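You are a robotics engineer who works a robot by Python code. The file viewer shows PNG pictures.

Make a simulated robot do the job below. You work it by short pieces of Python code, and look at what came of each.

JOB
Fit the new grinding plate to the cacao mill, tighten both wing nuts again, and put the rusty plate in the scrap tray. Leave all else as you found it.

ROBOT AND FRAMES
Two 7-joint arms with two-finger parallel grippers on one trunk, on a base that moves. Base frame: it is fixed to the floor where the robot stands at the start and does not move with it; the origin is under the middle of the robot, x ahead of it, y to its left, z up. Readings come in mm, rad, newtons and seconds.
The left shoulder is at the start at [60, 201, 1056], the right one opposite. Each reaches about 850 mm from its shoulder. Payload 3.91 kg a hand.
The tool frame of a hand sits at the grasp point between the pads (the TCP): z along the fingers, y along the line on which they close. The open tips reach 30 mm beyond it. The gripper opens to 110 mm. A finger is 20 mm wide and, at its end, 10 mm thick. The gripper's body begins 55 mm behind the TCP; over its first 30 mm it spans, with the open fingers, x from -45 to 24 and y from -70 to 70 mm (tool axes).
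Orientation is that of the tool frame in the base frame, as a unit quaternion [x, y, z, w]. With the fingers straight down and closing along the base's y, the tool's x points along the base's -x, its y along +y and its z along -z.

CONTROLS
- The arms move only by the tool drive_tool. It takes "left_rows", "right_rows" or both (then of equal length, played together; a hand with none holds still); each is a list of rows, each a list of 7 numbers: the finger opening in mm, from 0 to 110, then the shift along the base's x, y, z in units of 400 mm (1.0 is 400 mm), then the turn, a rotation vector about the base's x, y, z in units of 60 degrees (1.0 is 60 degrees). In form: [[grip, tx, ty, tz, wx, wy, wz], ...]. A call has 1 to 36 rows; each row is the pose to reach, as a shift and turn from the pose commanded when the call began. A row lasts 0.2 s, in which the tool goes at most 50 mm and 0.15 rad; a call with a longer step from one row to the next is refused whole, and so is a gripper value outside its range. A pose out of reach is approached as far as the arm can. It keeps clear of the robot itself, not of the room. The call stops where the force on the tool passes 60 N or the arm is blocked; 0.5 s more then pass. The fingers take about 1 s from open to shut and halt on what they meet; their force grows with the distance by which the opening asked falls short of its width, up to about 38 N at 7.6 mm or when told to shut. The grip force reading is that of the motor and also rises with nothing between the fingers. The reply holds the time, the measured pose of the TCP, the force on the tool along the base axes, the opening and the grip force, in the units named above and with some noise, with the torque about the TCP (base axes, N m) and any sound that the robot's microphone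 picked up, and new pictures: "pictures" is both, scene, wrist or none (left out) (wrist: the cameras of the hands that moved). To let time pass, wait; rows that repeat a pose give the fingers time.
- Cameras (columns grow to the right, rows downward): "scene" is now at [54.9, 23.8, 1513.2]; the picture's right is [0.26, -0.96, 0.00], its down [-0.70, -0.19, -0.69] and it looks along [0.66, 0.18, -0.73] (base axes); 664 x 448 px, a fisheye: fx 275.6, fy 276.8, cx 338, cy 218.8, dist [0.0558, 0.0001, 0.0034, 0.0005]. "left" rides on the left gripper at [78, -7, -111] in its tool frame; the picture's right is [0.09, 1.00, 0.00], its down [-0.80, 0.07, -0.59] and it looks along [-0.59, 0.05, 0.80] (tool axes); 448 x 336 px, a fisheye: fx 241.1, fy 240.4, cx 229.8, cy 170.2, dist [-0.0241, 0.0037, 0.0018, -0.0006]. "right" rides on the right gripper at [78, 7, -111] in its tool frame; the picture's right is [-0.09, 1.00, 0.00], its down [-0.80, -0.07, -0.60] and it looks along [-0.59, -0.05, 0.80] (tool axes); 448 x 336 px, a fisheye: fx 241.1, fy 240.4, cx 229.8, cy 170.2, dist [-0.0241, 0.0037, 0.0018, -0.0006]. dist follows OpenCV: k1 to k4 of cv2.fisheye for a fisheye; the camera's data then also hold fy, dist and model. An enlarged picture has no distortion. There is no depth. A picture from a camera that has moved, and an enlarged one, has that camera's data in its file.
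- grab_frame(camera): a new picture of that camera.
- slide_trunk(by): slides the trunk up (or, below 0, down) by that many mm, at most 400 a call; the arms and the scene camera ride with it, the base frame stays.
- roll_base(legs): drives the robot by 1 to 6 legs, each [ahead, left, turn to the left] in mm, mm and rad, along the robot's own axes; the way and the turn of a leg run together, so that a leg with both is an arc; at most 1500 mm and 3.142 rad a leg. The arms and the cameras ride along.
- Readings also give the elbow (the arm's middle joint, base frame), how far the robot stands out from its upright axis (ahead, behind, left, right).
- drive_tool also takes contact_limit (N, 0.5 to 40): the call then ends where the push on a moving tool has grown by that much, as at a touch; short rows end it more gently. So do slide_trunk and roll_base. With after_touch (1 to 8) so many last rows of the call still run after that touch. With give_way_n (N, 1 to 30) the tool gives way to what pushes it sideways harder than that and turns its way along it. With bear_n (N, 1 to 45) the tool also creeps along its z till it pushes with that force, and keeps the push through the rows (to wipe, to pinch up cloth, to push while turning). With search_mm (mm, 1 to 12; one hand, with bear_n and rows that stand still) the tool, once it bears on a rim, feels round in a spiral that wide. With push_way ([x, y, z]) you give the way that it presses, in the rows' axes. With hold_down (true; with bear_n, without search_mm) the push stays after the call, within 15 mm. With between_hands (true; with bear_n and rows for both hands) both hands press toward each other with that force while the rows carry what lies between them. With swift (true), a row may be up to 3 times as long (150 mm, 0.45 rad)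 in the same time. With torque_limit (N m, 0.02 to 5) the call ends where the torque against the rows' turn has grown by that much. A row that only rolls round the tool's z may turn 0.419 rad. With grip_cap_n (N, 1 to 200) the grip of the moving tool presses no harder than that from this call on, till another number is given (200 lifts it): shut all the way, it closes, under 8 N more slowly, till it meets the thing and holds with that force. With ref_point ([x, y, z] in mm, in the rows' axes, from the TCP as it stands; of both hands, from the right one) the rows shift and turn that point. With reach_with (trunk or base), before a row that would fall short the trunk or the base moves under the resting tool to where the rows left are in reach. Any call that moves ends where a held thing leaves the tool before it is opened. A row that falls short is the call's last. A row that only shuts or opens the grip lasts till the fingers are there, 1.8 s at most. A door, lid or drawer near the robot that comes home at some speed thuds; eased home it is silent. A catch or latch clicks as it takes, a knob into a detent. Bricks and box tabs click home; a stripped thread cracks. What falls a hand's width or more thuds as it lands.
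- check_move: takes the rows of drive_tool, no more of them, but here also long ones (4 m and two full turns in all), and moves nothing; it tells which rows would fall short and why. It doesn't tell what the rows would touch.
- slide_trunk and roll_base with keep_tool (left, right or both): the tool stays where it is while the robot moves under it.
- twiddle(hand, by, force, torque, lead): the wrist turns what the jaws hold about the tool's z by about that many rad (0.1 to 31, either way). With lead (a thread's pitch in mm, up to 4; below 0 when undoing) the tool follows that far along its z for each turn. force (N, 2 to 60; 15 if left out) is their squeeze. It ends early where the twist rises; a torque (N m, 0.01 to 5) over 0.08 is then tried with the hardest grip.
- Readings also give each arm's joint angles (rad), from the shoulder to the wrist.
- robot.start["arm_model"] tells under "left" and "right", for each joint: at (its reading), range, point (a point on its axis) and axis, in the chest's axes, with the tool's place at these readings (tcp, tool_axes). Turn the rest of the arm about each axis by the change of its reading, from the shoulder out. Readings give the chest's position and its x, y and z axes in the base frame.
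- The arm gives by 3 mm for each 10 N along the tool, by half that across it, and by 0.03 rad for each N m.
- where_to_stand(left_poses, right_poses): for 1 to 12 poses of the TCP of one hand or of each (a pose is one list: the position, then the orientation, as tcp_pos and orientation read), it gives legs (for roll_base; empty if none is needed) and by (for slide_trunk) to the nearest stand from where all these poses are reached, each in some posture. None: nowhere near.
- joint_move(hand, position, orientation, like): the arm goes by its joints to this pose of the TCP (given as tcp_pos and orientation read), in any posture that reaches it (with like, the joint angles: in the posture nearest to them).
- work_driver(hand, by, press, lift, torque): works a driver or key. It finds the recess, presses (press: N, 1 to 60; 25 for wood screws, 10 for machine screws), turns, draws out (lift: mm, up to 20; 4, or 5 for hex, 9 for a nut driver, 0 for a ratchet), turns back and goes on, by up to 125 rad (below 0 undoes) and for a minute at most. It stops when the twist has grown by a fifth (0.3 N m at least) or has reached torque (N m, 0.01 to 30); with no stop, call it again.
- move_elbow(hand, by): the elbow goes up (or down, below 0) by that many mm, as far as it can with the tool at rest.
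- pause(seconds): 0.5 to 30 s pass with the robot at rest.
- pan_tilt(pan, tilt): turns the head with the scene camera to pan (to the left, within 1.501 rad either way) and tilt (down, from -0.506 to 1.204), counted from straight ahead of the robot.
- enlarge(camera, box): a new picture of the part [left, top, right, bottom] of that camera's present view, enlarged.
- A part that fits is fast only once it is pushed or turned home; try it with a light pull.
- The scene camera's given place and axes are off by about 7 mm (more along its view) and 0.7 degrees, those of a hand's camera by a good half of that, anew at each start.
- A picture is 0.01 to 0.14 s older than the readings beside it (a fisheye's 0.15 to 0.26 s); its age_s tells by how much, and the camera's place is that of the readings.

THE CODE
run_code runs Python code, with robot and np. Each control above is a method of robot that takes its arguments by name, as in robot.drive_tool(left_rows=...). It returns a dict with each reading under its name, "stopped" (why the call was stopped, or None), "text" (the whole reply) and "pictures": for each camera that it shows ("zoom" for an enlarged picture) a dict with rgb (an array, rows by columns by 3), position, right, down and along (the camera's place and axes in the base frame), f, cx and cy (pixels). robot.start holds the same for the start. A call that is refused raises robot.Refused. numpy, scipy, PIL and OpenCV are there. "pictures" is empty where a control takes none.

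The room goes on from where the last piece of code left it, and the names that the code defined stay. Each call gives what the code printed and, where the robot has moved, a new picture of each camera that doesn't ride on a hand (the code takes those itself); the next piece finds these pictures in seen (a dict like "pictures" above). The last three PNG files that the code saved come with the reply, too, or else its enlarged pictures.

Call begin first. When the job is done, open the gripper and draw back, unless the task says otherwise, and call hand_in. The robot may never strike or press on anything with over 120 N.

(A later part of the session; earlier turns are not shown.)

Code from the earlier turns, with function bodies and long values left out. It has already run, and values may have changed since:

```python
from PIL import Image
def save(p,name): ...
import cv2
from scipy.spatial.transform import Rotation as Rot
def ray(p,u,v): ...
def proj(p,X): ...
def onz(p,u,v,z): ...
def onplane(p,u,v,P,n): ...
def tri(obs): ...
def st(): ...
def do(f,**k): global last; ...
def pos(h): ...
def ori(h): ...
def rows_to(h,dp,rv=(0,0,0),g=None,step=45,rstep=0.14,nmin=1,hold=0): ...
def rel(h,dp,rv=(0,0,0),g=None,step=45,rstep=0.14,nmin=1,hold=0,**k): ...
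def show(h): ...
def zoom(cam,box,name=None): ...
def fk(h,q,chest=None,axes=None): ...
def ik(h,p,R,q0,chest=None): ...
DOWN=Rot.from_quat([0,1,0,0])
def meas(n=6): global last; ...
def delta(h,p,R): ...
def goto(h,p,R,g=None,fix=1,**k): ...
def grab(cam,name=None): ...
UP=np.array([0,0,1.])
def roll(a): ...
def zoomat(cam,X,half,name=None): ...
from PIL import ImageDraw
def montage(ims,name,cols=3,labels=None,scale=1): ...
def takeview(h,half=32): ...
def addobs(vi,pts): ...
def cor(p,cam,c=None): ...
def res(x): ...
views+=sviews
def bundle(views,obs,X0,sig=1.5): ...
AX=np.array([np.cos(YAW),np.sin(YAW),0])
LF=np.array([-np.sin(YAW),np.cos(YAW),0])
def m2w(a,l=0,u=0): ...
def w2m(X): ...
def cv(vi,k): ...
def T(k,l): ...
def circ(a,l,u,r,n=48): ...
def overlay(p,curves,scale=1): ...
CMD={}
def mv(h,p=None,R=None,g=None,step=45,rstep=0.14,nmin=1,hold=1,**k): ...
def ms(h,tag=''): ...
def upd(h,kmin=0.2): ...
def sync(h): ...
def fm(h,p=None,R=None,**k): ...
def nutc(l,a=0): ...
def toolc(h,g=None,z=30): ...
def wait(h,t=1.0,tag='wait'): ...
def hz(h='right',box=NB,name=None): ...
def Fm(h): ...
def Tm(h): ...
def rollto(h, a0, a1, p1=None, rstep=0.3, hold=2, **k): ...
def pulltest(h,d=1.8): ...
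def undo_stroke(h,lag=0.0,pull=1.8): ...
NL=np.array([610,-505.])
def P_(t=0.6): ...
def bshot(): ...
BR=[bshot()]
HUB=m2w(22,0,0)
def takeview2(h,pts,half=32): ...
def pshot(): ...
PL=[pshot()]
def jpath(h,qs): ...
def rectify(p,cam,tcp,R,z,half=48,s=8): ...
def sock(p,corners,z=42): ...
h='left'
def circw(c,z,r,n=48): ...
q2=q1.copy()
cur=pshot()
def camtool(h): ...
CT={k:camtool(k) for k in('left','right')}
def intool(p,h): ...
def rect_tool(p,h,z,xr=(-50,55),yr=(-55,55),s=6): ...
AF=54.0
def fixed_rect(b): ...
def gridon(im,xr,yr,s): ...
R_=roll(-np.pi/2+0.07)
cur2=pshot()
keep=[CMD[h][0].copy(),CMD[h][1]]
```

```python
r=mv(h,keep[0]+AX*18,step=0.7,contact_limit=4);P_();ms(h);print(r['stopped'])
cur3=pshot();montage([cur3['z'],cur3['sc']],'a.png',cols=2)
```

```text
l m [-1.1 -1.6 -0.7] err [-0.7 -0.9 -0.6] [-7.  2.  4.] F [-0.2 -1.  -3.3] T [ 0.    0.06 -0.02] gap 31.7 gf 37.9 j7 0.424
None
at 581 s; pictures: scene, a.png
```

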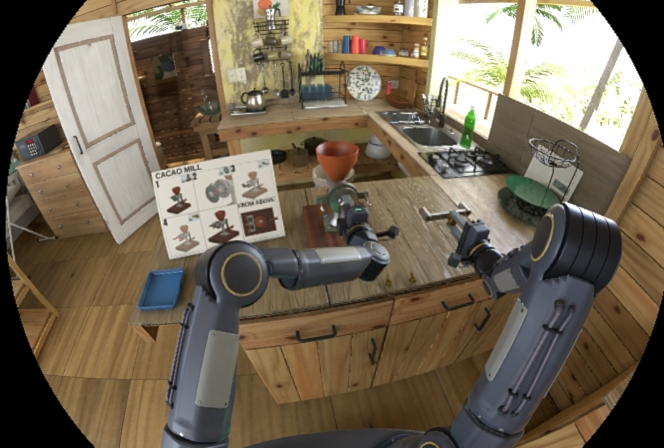

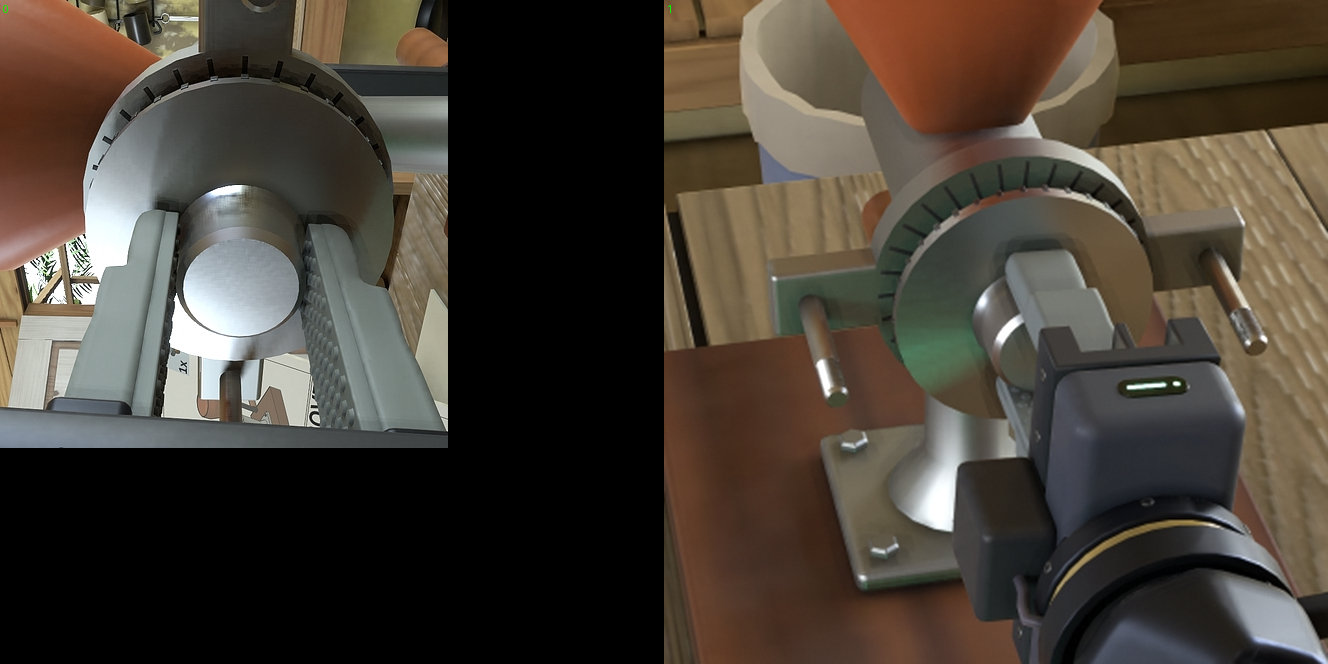

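```python
r=mv(h,CMD[h][0]+AX*16,step=0.6,contact_limit=6);P_();ms(h);print(r['stopped'],r['text'][-200:])
cur4=pshot();montage([cur4['z'],PL[0]['z']],'a.png',cols=2,scale=1.5);montage([cur4['sc'],PL[0]['sc']],'b.png',cols=2)
```

```text
STOPPED: stopped in row 26 (left hand): the force on the tool changed by as much as was asked; the commanded pose now lies on the row's line, as far along as the tool got
 l m [11.9 -2.6 -0.6] err [-0.  -0.1 -0.1] [0. 0. 0.] F [-0.8 -0.5 -2.3] T [-0.    0.07 -0.05] gap 31.7 gf 37.9 j7 0.415
stopped in row 26 (left hand): the force on the tool changed by as much as was asked; the commanded pose now lies on the row's line, as far along as the tool got  1.0]]
head pan, tilt: [-0.148, 0.648]
stopped in row 26 (left hand): the force on the tool changed by as much as was asked; the commanded pose now lies on the row's line, as far along as the tool got
at 587 s; pictures: scene, a.png, b.png
```

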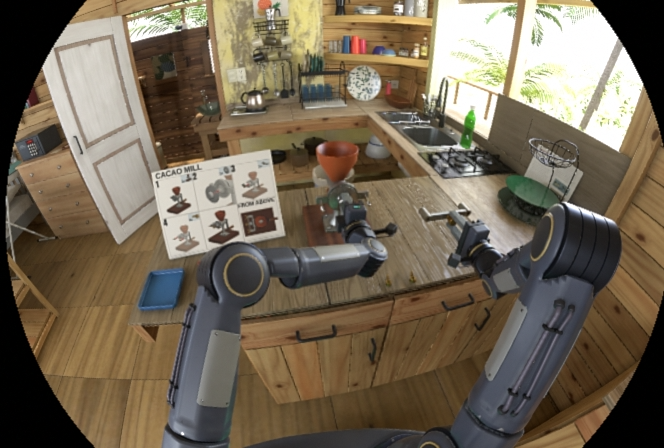

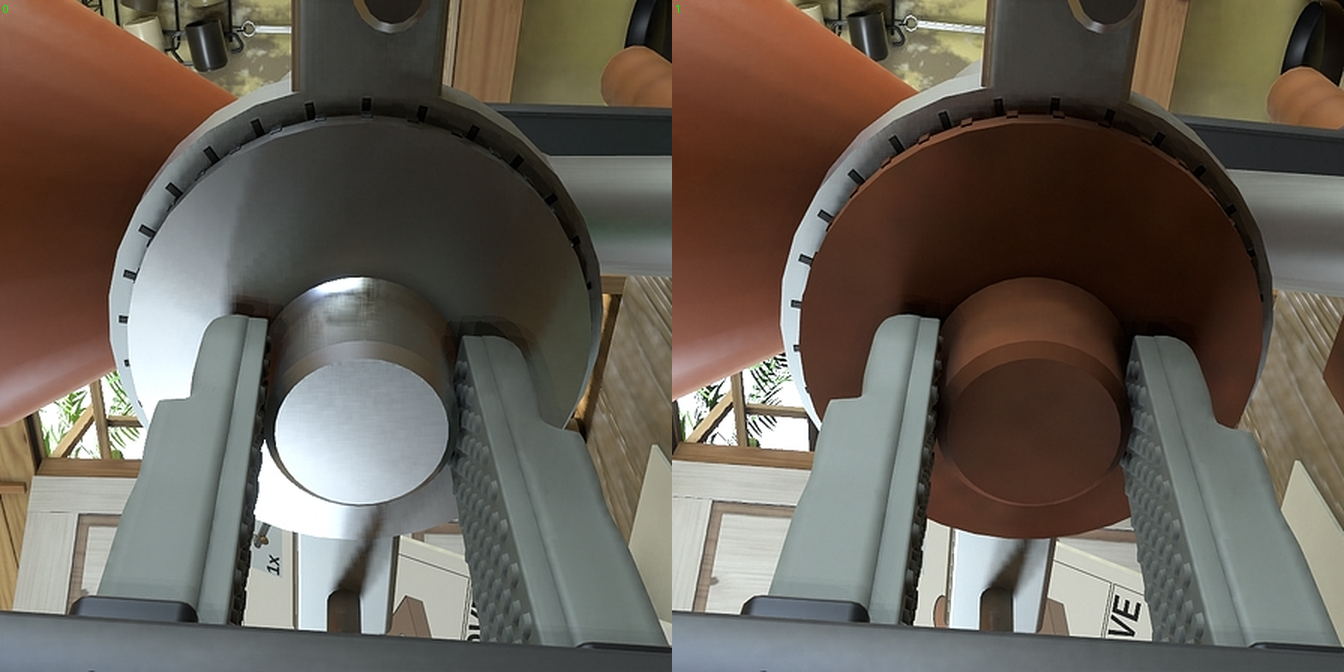

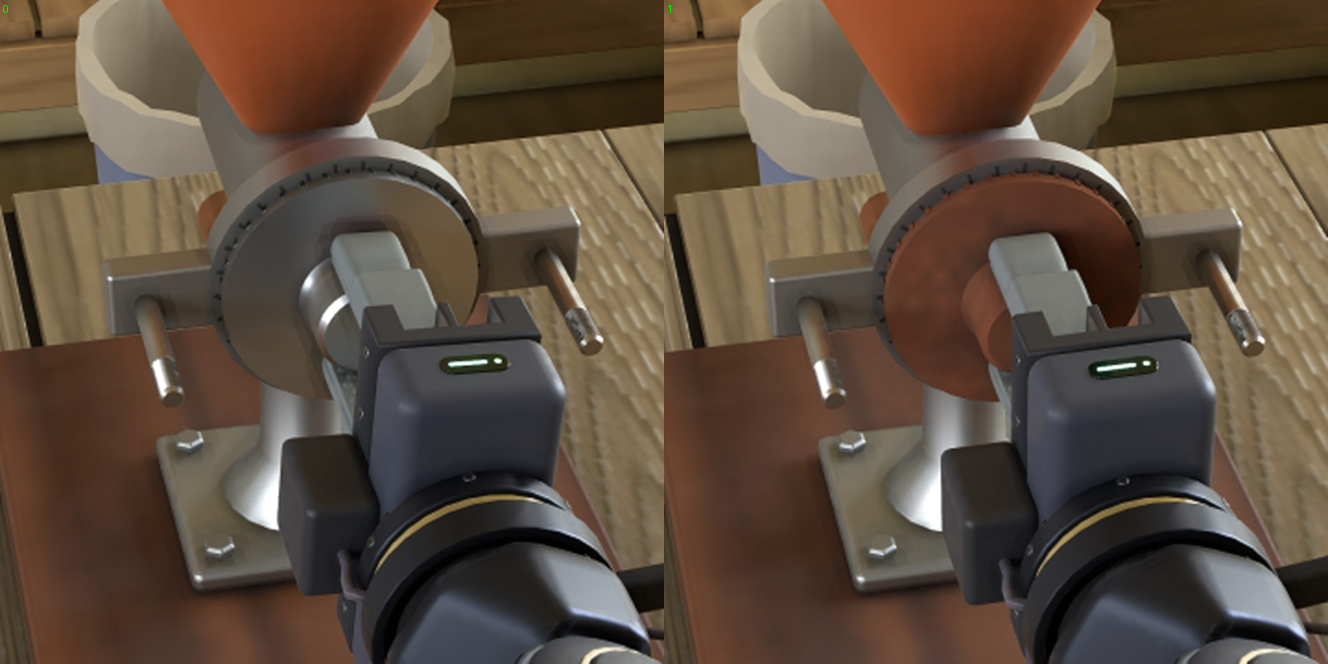

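```python
mv(h,CMD[h][0]+AX*1.5,hold=2);P_();ms(h)
mv(h,CMD[h][0]-AX*0.8,hold=2);P_();ms(h)
mv(h,g=30,hold=2);mv(h,g=38,hold=2);mv(h,g=54,hold=2);P_();ms(h)
fm(h,CMD[h][0]-AX*25,step=5);fm(h,m2w(-60,0,0),roll(-np.pi/2),step=15);P_();ms(h)
z=zoomat(h,HUB,70)
cs=[(circ(23.5,-.4,-.6,14),'red'),(circ(45,-.4,-.6,42),'cyan')]
fm(h,m2w(-100,0,0),step=25);fm(h,m2w(-100,200,20),step=30);P_();show(h)
zs=zoomat('scene',m2w(10,0),30)
montage([overlay(cor(z,h),cs,1.5),zs],'a.png',cols=2)
```

```text
l m [11.9 -2.7 -0.2] err [-1.5 -0.2  0.3] [0. 0. 0.] F [-3.9  1.2 -3. ] T [-0.03 -0.02  0.11] gap 31.7 gf 38.1 j7 0.414
 l m [11.8 -3.  -0.2] err [-0.7 -0.5  0.3] [-2.  0.  2.] F [-4.   0.1 -3. ] T [0.   0.03 0.05] gap 31.7 gf 37.7 j7 0.412
 l m [12.9 -2.4  0.7] err [0.3 0.1 1.2] [3. 5. 1.] F [ 0.3 -0.6  0.2] T [0.04 0.03 0.  ] gap 53.7 gf 0.0 j7 0.403
 l m [-60.5   0.8   1.2] err [-0.3  0.5  0.7] [ 3. -3. -3.] F [-0.4  0.   0.1] T [0.02 0.03 0.  ] gap 53.7 gf 0.0 j7 0.545
left pos [ 617.5 -131.2 1105.8] q [-0.518, 0.48, -0.479, 0.521] F [0.0, 0.0, 0.0] T [-0.03, 0.01, 0.01] gap 53.7 gf 0.1 j [-0.206, 0.639, 0.354, 2.077, 0.564, -1.326, 0.803] elb [316.3, 55.3, 1324.4]
at 600 s; pictures: scene, a.png
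```

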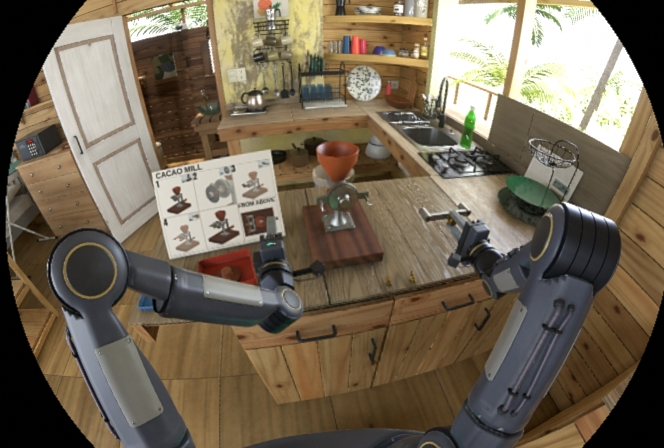

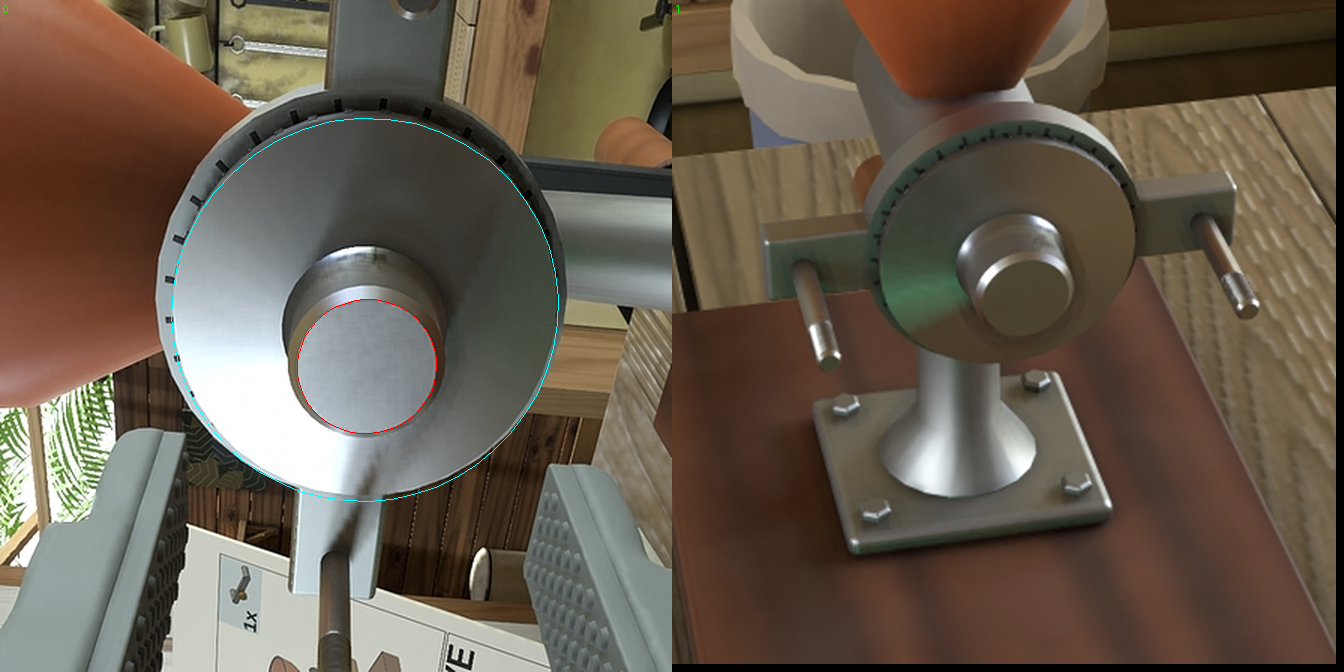

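```python
fm('left',[620,20,1130],roll(0),step=30,rstep=0.12);show('left')
h='right'
print([w2m(b['cmd'][0]) for b in BR])
RB_=BR[-1]['cmd'][1]
fm(h,m2w(-130,0,0),RB_,step=25);ms(h)
fm(h,m2w(-115,0,0),RB_,step=10);ms(h)
fm(h,BR[-1]['cmd'][0]-AX*10,RB_,step=5);ms(h)
fm(h,BR[-1]['cmd'][0],RB_,step=3,contact_limit=3);ms(h);show(h)
cb=bshot()
montage([cb['top'],BR[-1]['top'],cb['bot'],BR[-1]['bot']],'a.png',cols=2,scale=1.4);montage([cb['sc'],BR[-1]['sc']],'b.png',cols=2)
```

```text
left pos [ 620.3   21.3 1130.7] q [-0.029, 0.708, 0.028, 0.705] F [-0.2, 0.4, 0.1] T [0.01, -0.03, -0.03] gap 53.7 gf 0.0 j [-0.173, 0.319, -0.11, 2.175, 0.178, -0.949, -0.421] elb [225.6, 94.2, 1363.2]
[array([-24.878,   0.085,   0.114]), array([-72.878,   0.085,   0.114]), array([-77.878,   0.085,   0.114]), array([-82.878,   0.085,   0.114]), array([-90.878,   0.085,   0.114])]
 r m [-131.5   -0.7   -1.9] err [-1.2 -0.5 -1.5] [0. 3. 1.] F [-0.   0.8  0.2] T [-0.   0.1  0. ] gap 26.8 gf 37.4 j7 1.361
 r m [-116.3   -0.8   -1.4] err [-1.  -0.6 -1.1] [0. 3. 1.] F [ 0.3  0.4 -0.5] T [0.02 0.09 0.  ] gap 26.8 gf 38.1 j7 1.365
 r m [-102.4   -0.2    0.7] err [-1.2 -0.3  0.4] [0. 3. 1.] F [0.2 0.1 0.7] T [-0.01  0.1  -0.03] gap 26.8 gf 38.1 j7 1.368
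 r m [-91.5  -0.6  -1.1] err [-0.5 -0.6 -1. ] [0. 3. 1.] F [-0.7 -0.1 -0.6] T [-0.    0.12 -0.03] gap 26.8 gf 38.2 j7 1.372
right pos [ 644.8 -331.9 1084.2] q [0.48, 0.521, 0.519, 0.478] F [-0.7, -0.2, -0.6] T [-0.01, 0.12, -0.03] gap 26.8 gf 38.2 j [-0.497, 0.585, -0.375, 2.103, 0.113, -1.031, 1.372] elb [284.1, -413.4, 1351.8]
at 611 s; pictures: scene, a.png, b.png
```

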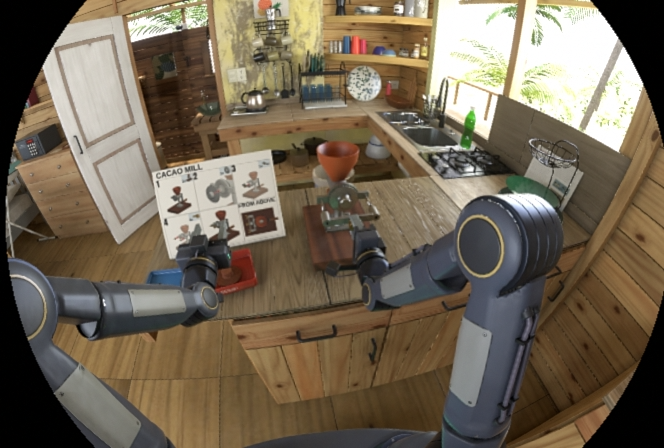

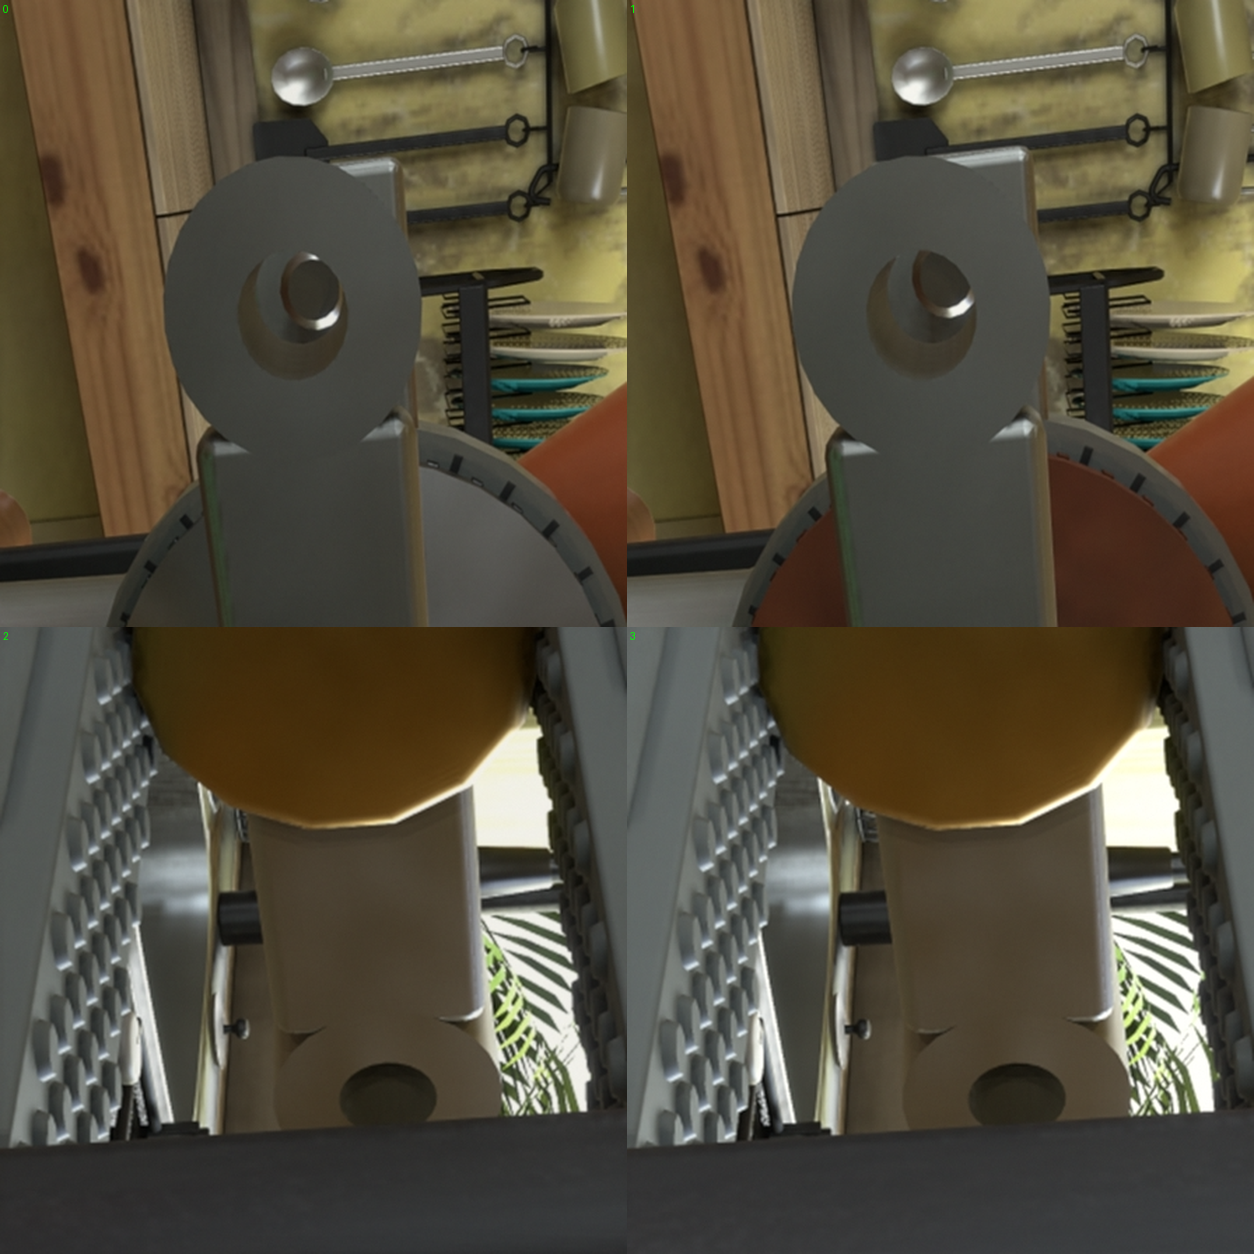

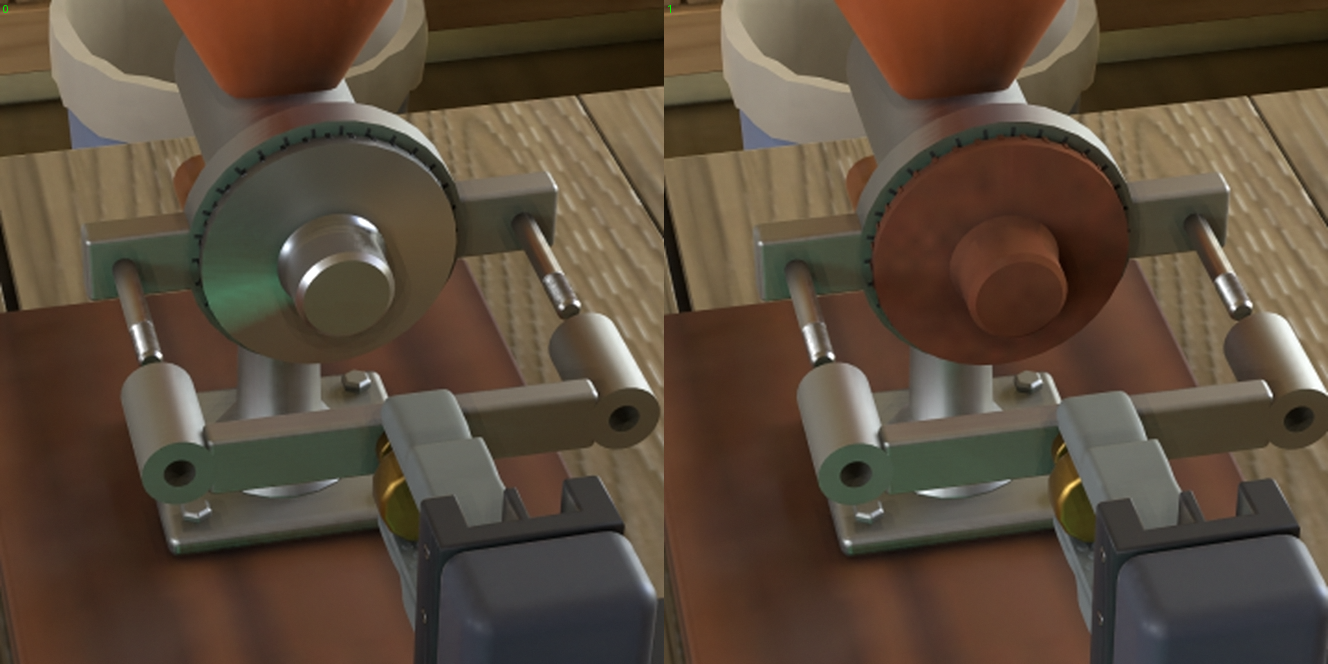

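```python
mv(h,CMD[h][0]+AX*6+UP*0.4-LF*0.3,step=1.5,contact_limit=3);cb=bshot();ms(h)
montage([cb['top'],BR[-2]['top'],BR[-3]['top'],BR[-4]['top']],'a.png',cols=2,scale=1.4);montage([cb['sc'],BR[-2]['sc']],'b.png',cols=2)
```

```text
r m [-85.9   0.1   0.5] err [-0.9  0.5  0.2] [0. 3. 1.] F [-0.4 -0.7  0.2] T [ 0.    0.13 -0.01] gap 26.8 gf 37.6 j7 1.372
at 613 s; pictures: scene, a.png, b.png
```

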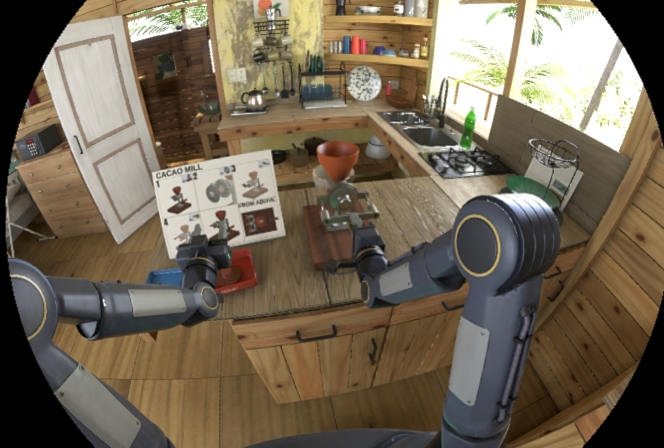

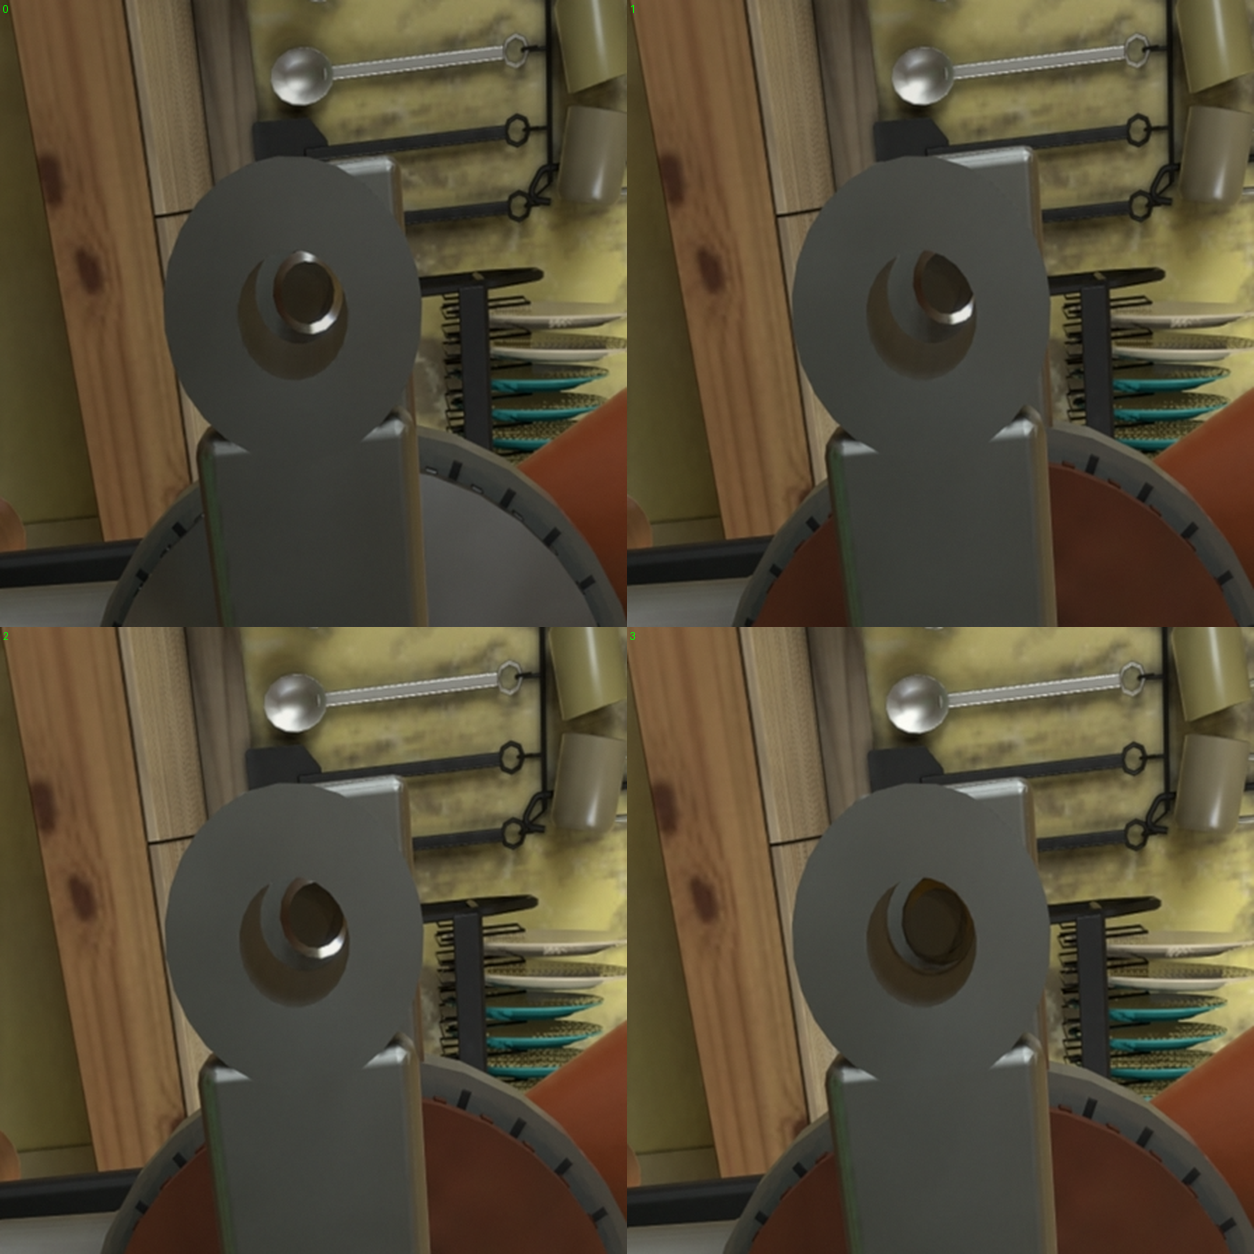

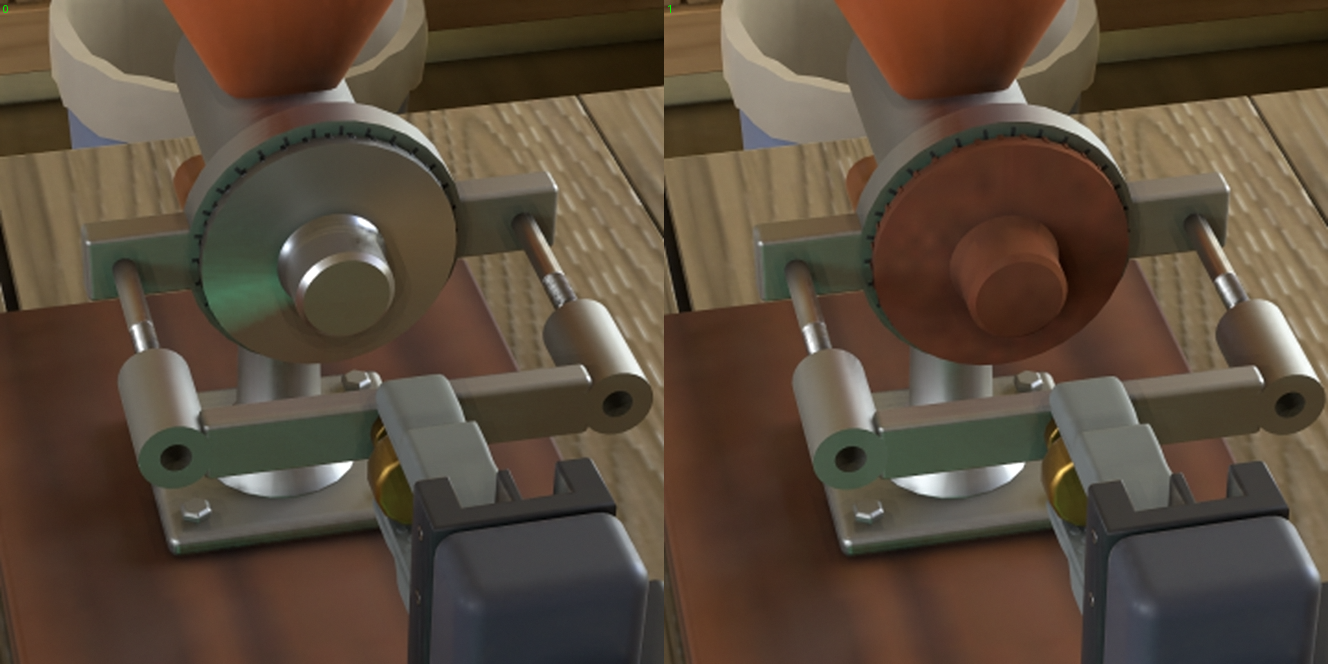

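```python
r=mv(h,CMD[h][0]+AX*22,step=0.7,contact_limit=4);P_();ms(h)
if not r['stopped']:
    r=mv(h,CMD[h][0]+AX*30,step=1.5,contact_limit=5);P_();ms(h)
cb=bshot()
montage([cb['top'],cb['sc']],'a.png',cols=2)
```

```text
r m [-63.9   0.2  -0.4] err [-0.9  0.6 -0.7] [0. 3. 1.] F [-0.8 -1.   0.1] T [-0.02 -0.02 -0.08] gap 26.8 gf 38.4 j7 1.377
STOPPED: stopped in row 5 (right hand): the force on the tool changed by as much as was asked; the commanded pose now lies on the row's line, as far along as the tool got
 r m [-62.2   0.5   0.5] err [0. 0. 0.] [0. 0. 0.] F [-0.6 -1.8 -0.2] T [-0.02 -0.02  0.01] gap 26.8 gf 37.4 j7 1.381
at 623 s; pictures: scene, a.png
```

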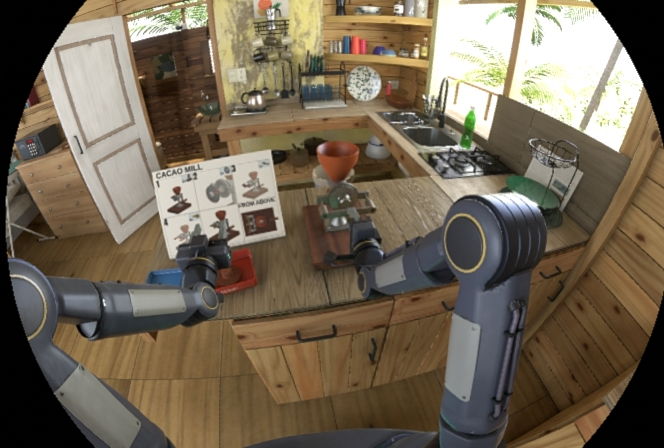

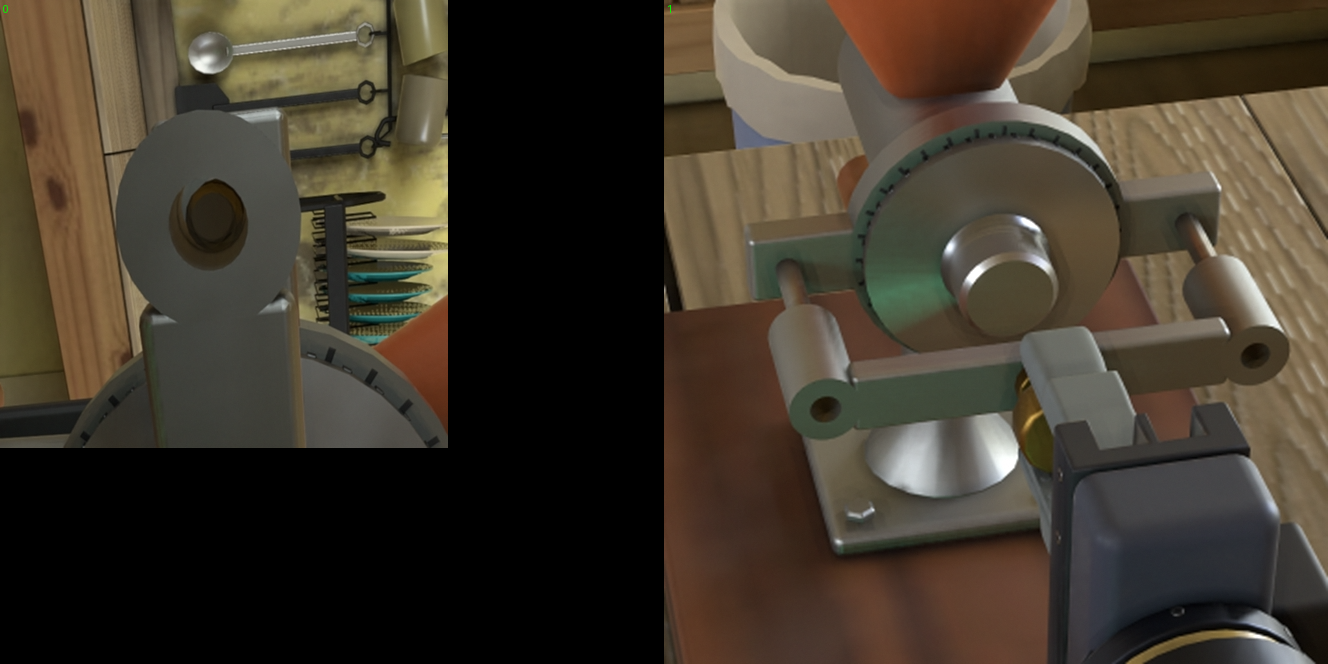

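```python
mv(h,CMD[h][0]-LF*0.4-AX*1,hold=2);P_();ms(h)
for i in range(5):
    r=mv(h,CMD[h][0]+AX*1.5,hold=2);P_();ms(h)
    if np.linalg.norm(Fm(h))>8:break
```

```text
r m [-60.5   1.2   0.9] err [2.7 1.1 0.4] [-2. -2. -4.] F [-0.8 -0.1 -0.3] T [ 0.03  0.04 -0.06] gap 26.8 gf 37.8 j7 1.375
 r m [-61.    0.3   0.1] err [ 0.7  0.2 -0.4] [-2. -2.  0.] F [-2.4 -1.   0.1] T [0.05 0.05 0.02] gap 26.8 gf 37.9 j7 1.379
 r m [-61.    0.3   0.3] err [-0.8  0.2 -0.2] [-3. -1. -1.] F [-5.4 -0.6 -1.1] T [ 0.05  0.09 -0.01] gap 26.8 gf 37.8 j7 1.377
 r m [-61.    0.3   0.3] err [-2.3  0.2 -0.2] [-3. -1. -1.] F [-12.   -1.4  -0.8] T [0.03 0.06 0.01] gap 26.8 gf 38.3 j7 1.377
at 628 s; pictures: scene
```

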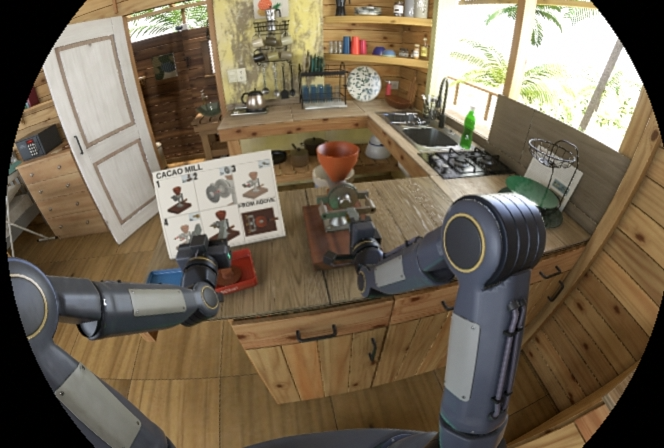

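```python
mv(h,CMD[h][0]-AX*6,hold=2);P_();ms(h)
mv(h,CMD[h][0]+UP*0.7,hold=2);P_(1.0);ms(h)
za=hz(box=[200,20,250,70])
for i in range(5):
    r=mv(h,CMD[h][0]+AX*1.5,hold=2);P_();ms(h)
    if np.linalg.norm(Fm(h))>4:break
zb=hz(box=[200,20,250,70])
montage([za,zb],'a.png',cols=2,scale=1.4)
```

```text
r m [-62.   -1.1   0.5] err [ 2.7 -1.2  0. ] [-4.  0.  0.] F [-0.2 -0.5 -1.2] T [-0.    0.09 -0.01] gap 26.8 gf 37.7 j7 1.375
 r m [-61.9  -1.1   0.5] err [ 2.8 -1.2 -0.7] [-4.  0.  0.] F [-0.1  0.6 -0.5] T [-0.02  0.12  0.  ] gap 26.8 gf 38.0 j7 1.375
 r m [-61.9  -1.2   2.7] err [ 1.3 -1.3  1.5] [-4.  0.  0.] F [-1.  -0.  -0.5] T [-0.01  0.09 -0.01] gap 26.8 gf 37.6 j7 1.374
 r m [-59.5  -0.4   1.6] err [ 2.2 -0.5  0.4] [-4.  0. -4.] F [-1.  -0.4 -0.8] T [ 0.02  0.15 -0.02] gap 26.8 gf 38.2 j7 1.375
 r m [-59.   -1.    1.1] err [ 1.2 -1.1 -0.1] [-4.  2. -2.] F [-0.9  0.1  0.3] T [-0.02  0.12  0.02] gap 26.8 gf 38.2 j7 1.375
 r m [-57.3  -0.2   1. ] err [ 1.4 -0.3 -0.2] [-4.  2. -2.] F [ 0.2  0.1 -1.5] T [-0.    0.11  0.01] gap 26.8 gf 37.7 j7 1.375
 r m [-55.2   0.6   1.4] err [2.  0.5 0.2] [-4.  2. -2.] F [-0.1  0.4 -2.2] T [-0.04  0.11  0.  ] gap 26.8 gf 37.6 j7 1.375
at 638 s; pictures: scene, a.png
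```

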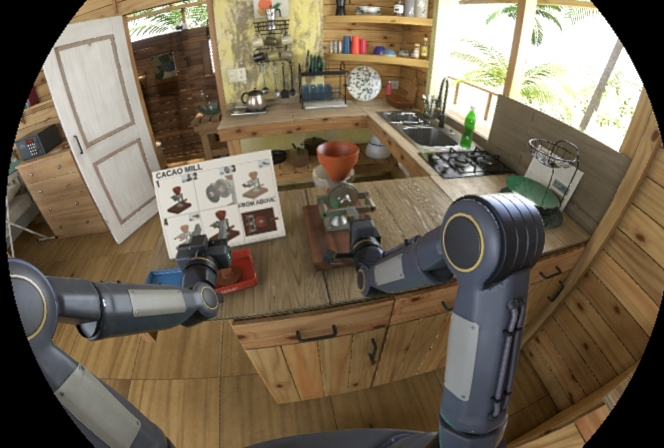

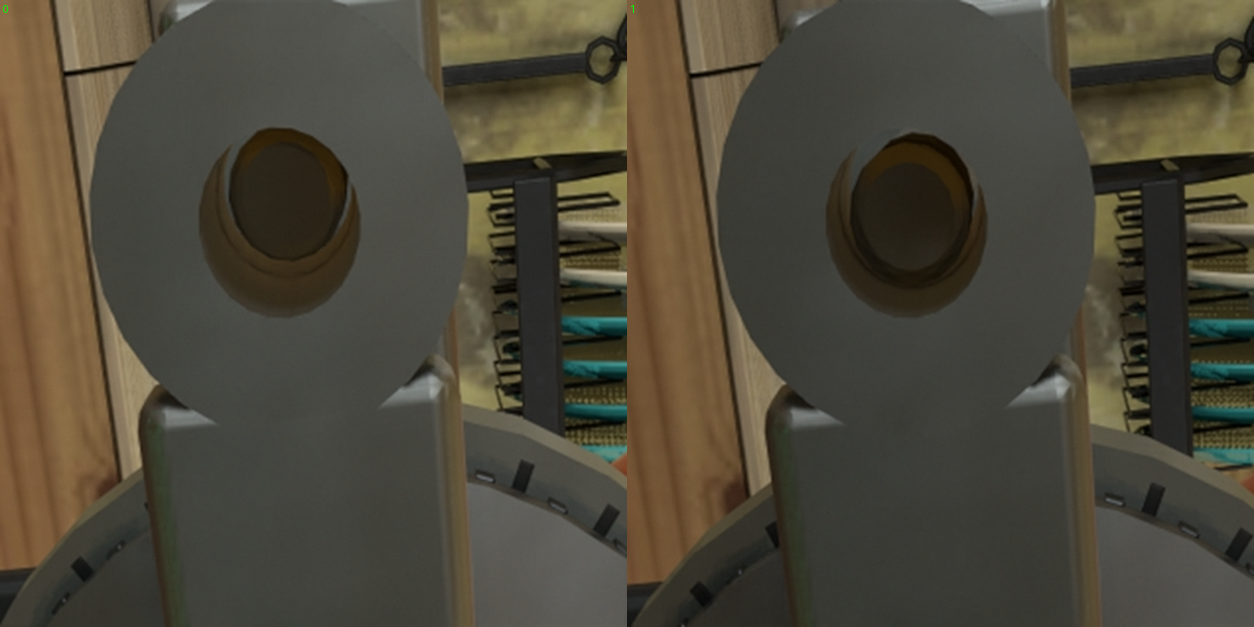

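```python
p0=CMD[h][0].copy()
r=mv(h,p0+AX*24-UP*0.15,step=1.0,contact_limit=5);P_();ms(h)
if not r['stopped']:
    r=mv(h,CMD[h][0]+AX*13,step=0.6,contact_limit=6);P_();ms(h)
cb=bshot()
montage([cb['top'],BR[0]['top'],cb['bot'],BR[0]['bot']],'a.png',cols=2);montage([cb['sc'],BR[0]['sc']],'b.png',cols=2)
```

```text
r m [-30.9   0.4   0.9] err [ 2.3  0.3 -0.1] [-3.  1. -3.] F [-0.3 -0.5 -1.3] T [-0.01  0.13  0.01] gap 26.8 gf 38.1 j7 1.381
STOPPED: stopped in row 15 (right hand): the force on the tool changed by as much as was asked; the commanded pose now lies on the row's line, as far along as the tool got
 r m [-25.    0.4   1.3] err [ 0.   0.  -0.2] [0. 0. 0.] F [-1.7 -0.8 -1.5] T [0.05 0.07 0.  ] gap 26.8 gf 38.4 j7 1.382
at 649 s; pictures: scene, a.png, b.png
```

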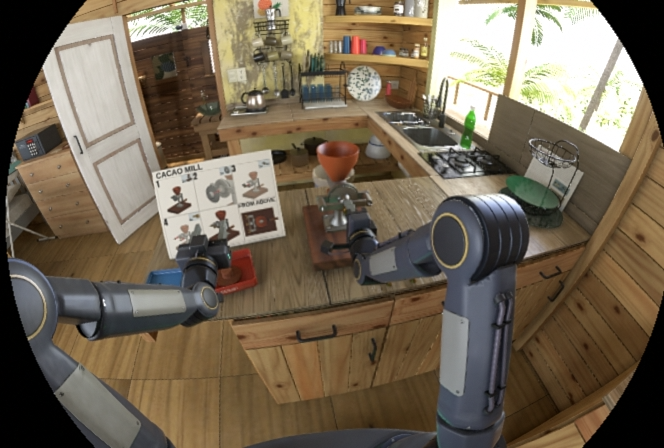

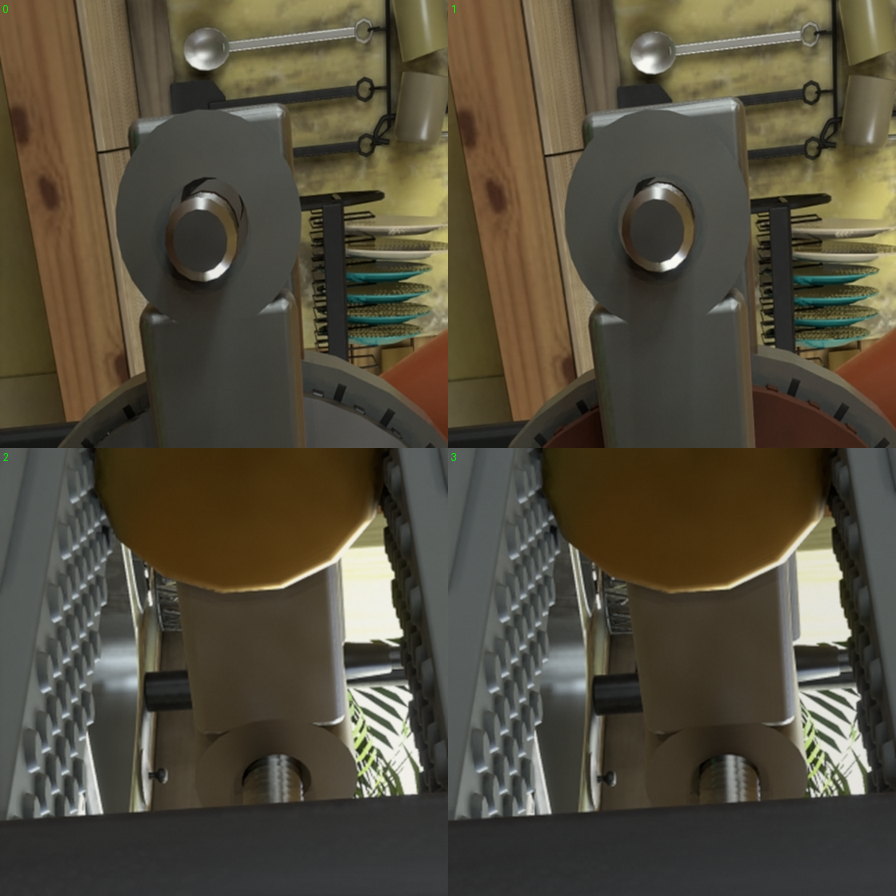

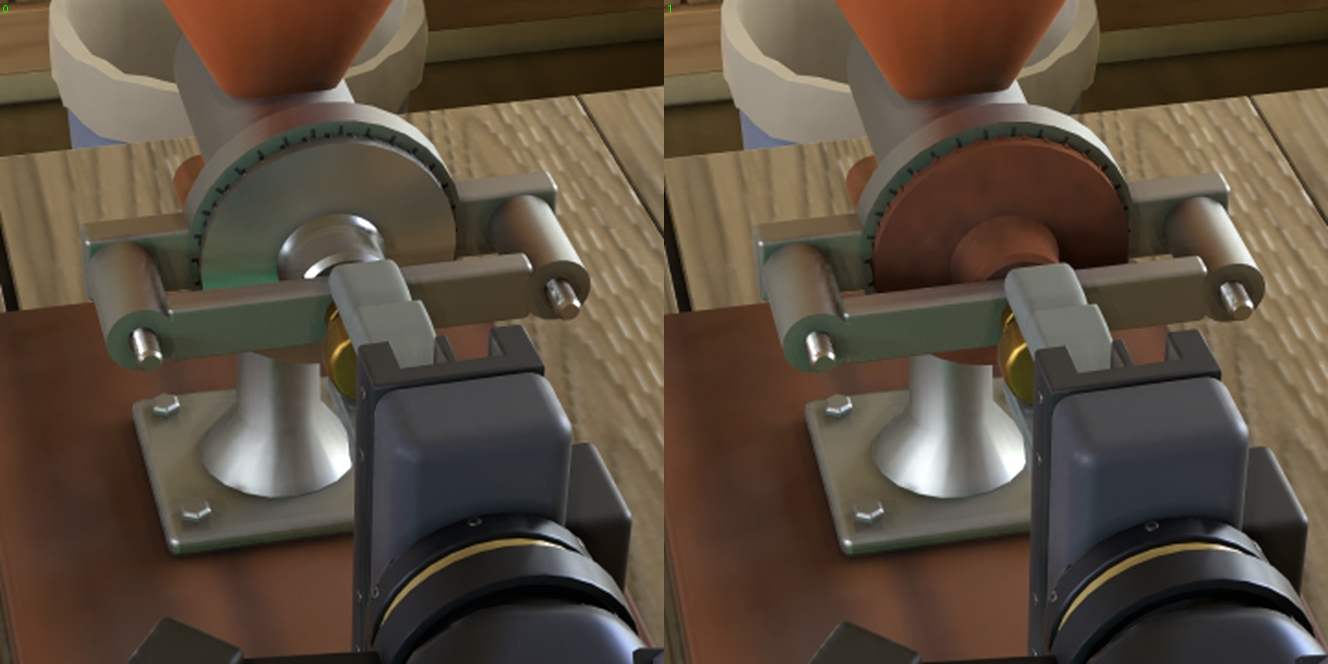

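```python
mv(h,CMD[h][0]+AX*1.0-UP*0.6-LF*0.3,hold=2);P_();ms(h)
mv(h,g=25,hold=2);mv(h,g=33,hold=2);mv(h,g=50,hold=2);P_();ms(h)
fm(h,CMD[h][0]-AX*30,step=6);P_();ms(h)
zs=zoomat('scene',m2w(10,0),30,'a.png')
fm(h,m2w(-100,0,0),roll(np.pi/2),step=20)
fm(h,m2w(-110,-140,0),roll(0),g=34,step=30,rstep=0.14);show(h)
fm(h,np.r_[NL,1030],DOWN,rstep=0.1,hold=2);show(h)
fm(h,np.r_[NL,960],DOWN,step=30);P_();show(h)
z=hz(name='b.png')
```

```text
r m [-25.    0.5   1.2] err [-1.   0.4  0.3] [0. 0. 0.] F [-3.9 -2.1 -1.2] T [ 0.05 -0.03 -0.01] gap 26.8 gf 38.4 j7 1.381
 r m [-25.6   0.8   0.7] err [-1.6  0.7 -0.2] [ 0.  2. -2.] F [0.  0.3 0.1] T [ 0.02 -0.01 -0.01] gap 50.6 gf 0.0 j7 1.379
 r m [-55.1   0.3   0.3] err [-0.5  0.1 -0.4] [ 1.  1. -2.] F [-0.7  0.3 -0.1] T [-0.01 -0.01 -0.03] gap 50.6 gf 0.1 j7 1.365
right pos [ 635.6 -473.2 1085.5] q [-0.031, 0.707, 0.031, 0.706] F [-0.4, 0.0, -0.6] T [0.03, -0.02, 0.03] gap 34.5 gf 0.1 j [-0.506, 0.588, -0.92, 2.101, -0.419, -1.11, 0.33] elb [287.1, -412.9, 1350.0]
right pos [ 611.6 -504.8 1029.1] q [0.0, 1.0, 0.0, -0.001] F [0.4, -0.3, 0.1] T [0.01, 0.0, -0.05] gap 34.5 gf 0.0 j [0.147, 0.59, 0.12, 1.229, -0.428, 1.332, 0.058] elb [305.8, -521.5, 1308.4]
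right pos [ 611.7 -504.6  959. ] q [0.0, 1.0, 0.0, -0.001] F [-0.8, -0.3, 0.6] T [0.0, -0.01, 0.07] gap 34.5 gf 0.0 j [0.18, 0.661, 0.094, 1.332, -0.445, 1.15, 0.079] elb [326.1, -526.4, 1295.1]
at 668 s; pictures: scene, a.png, b.png
```

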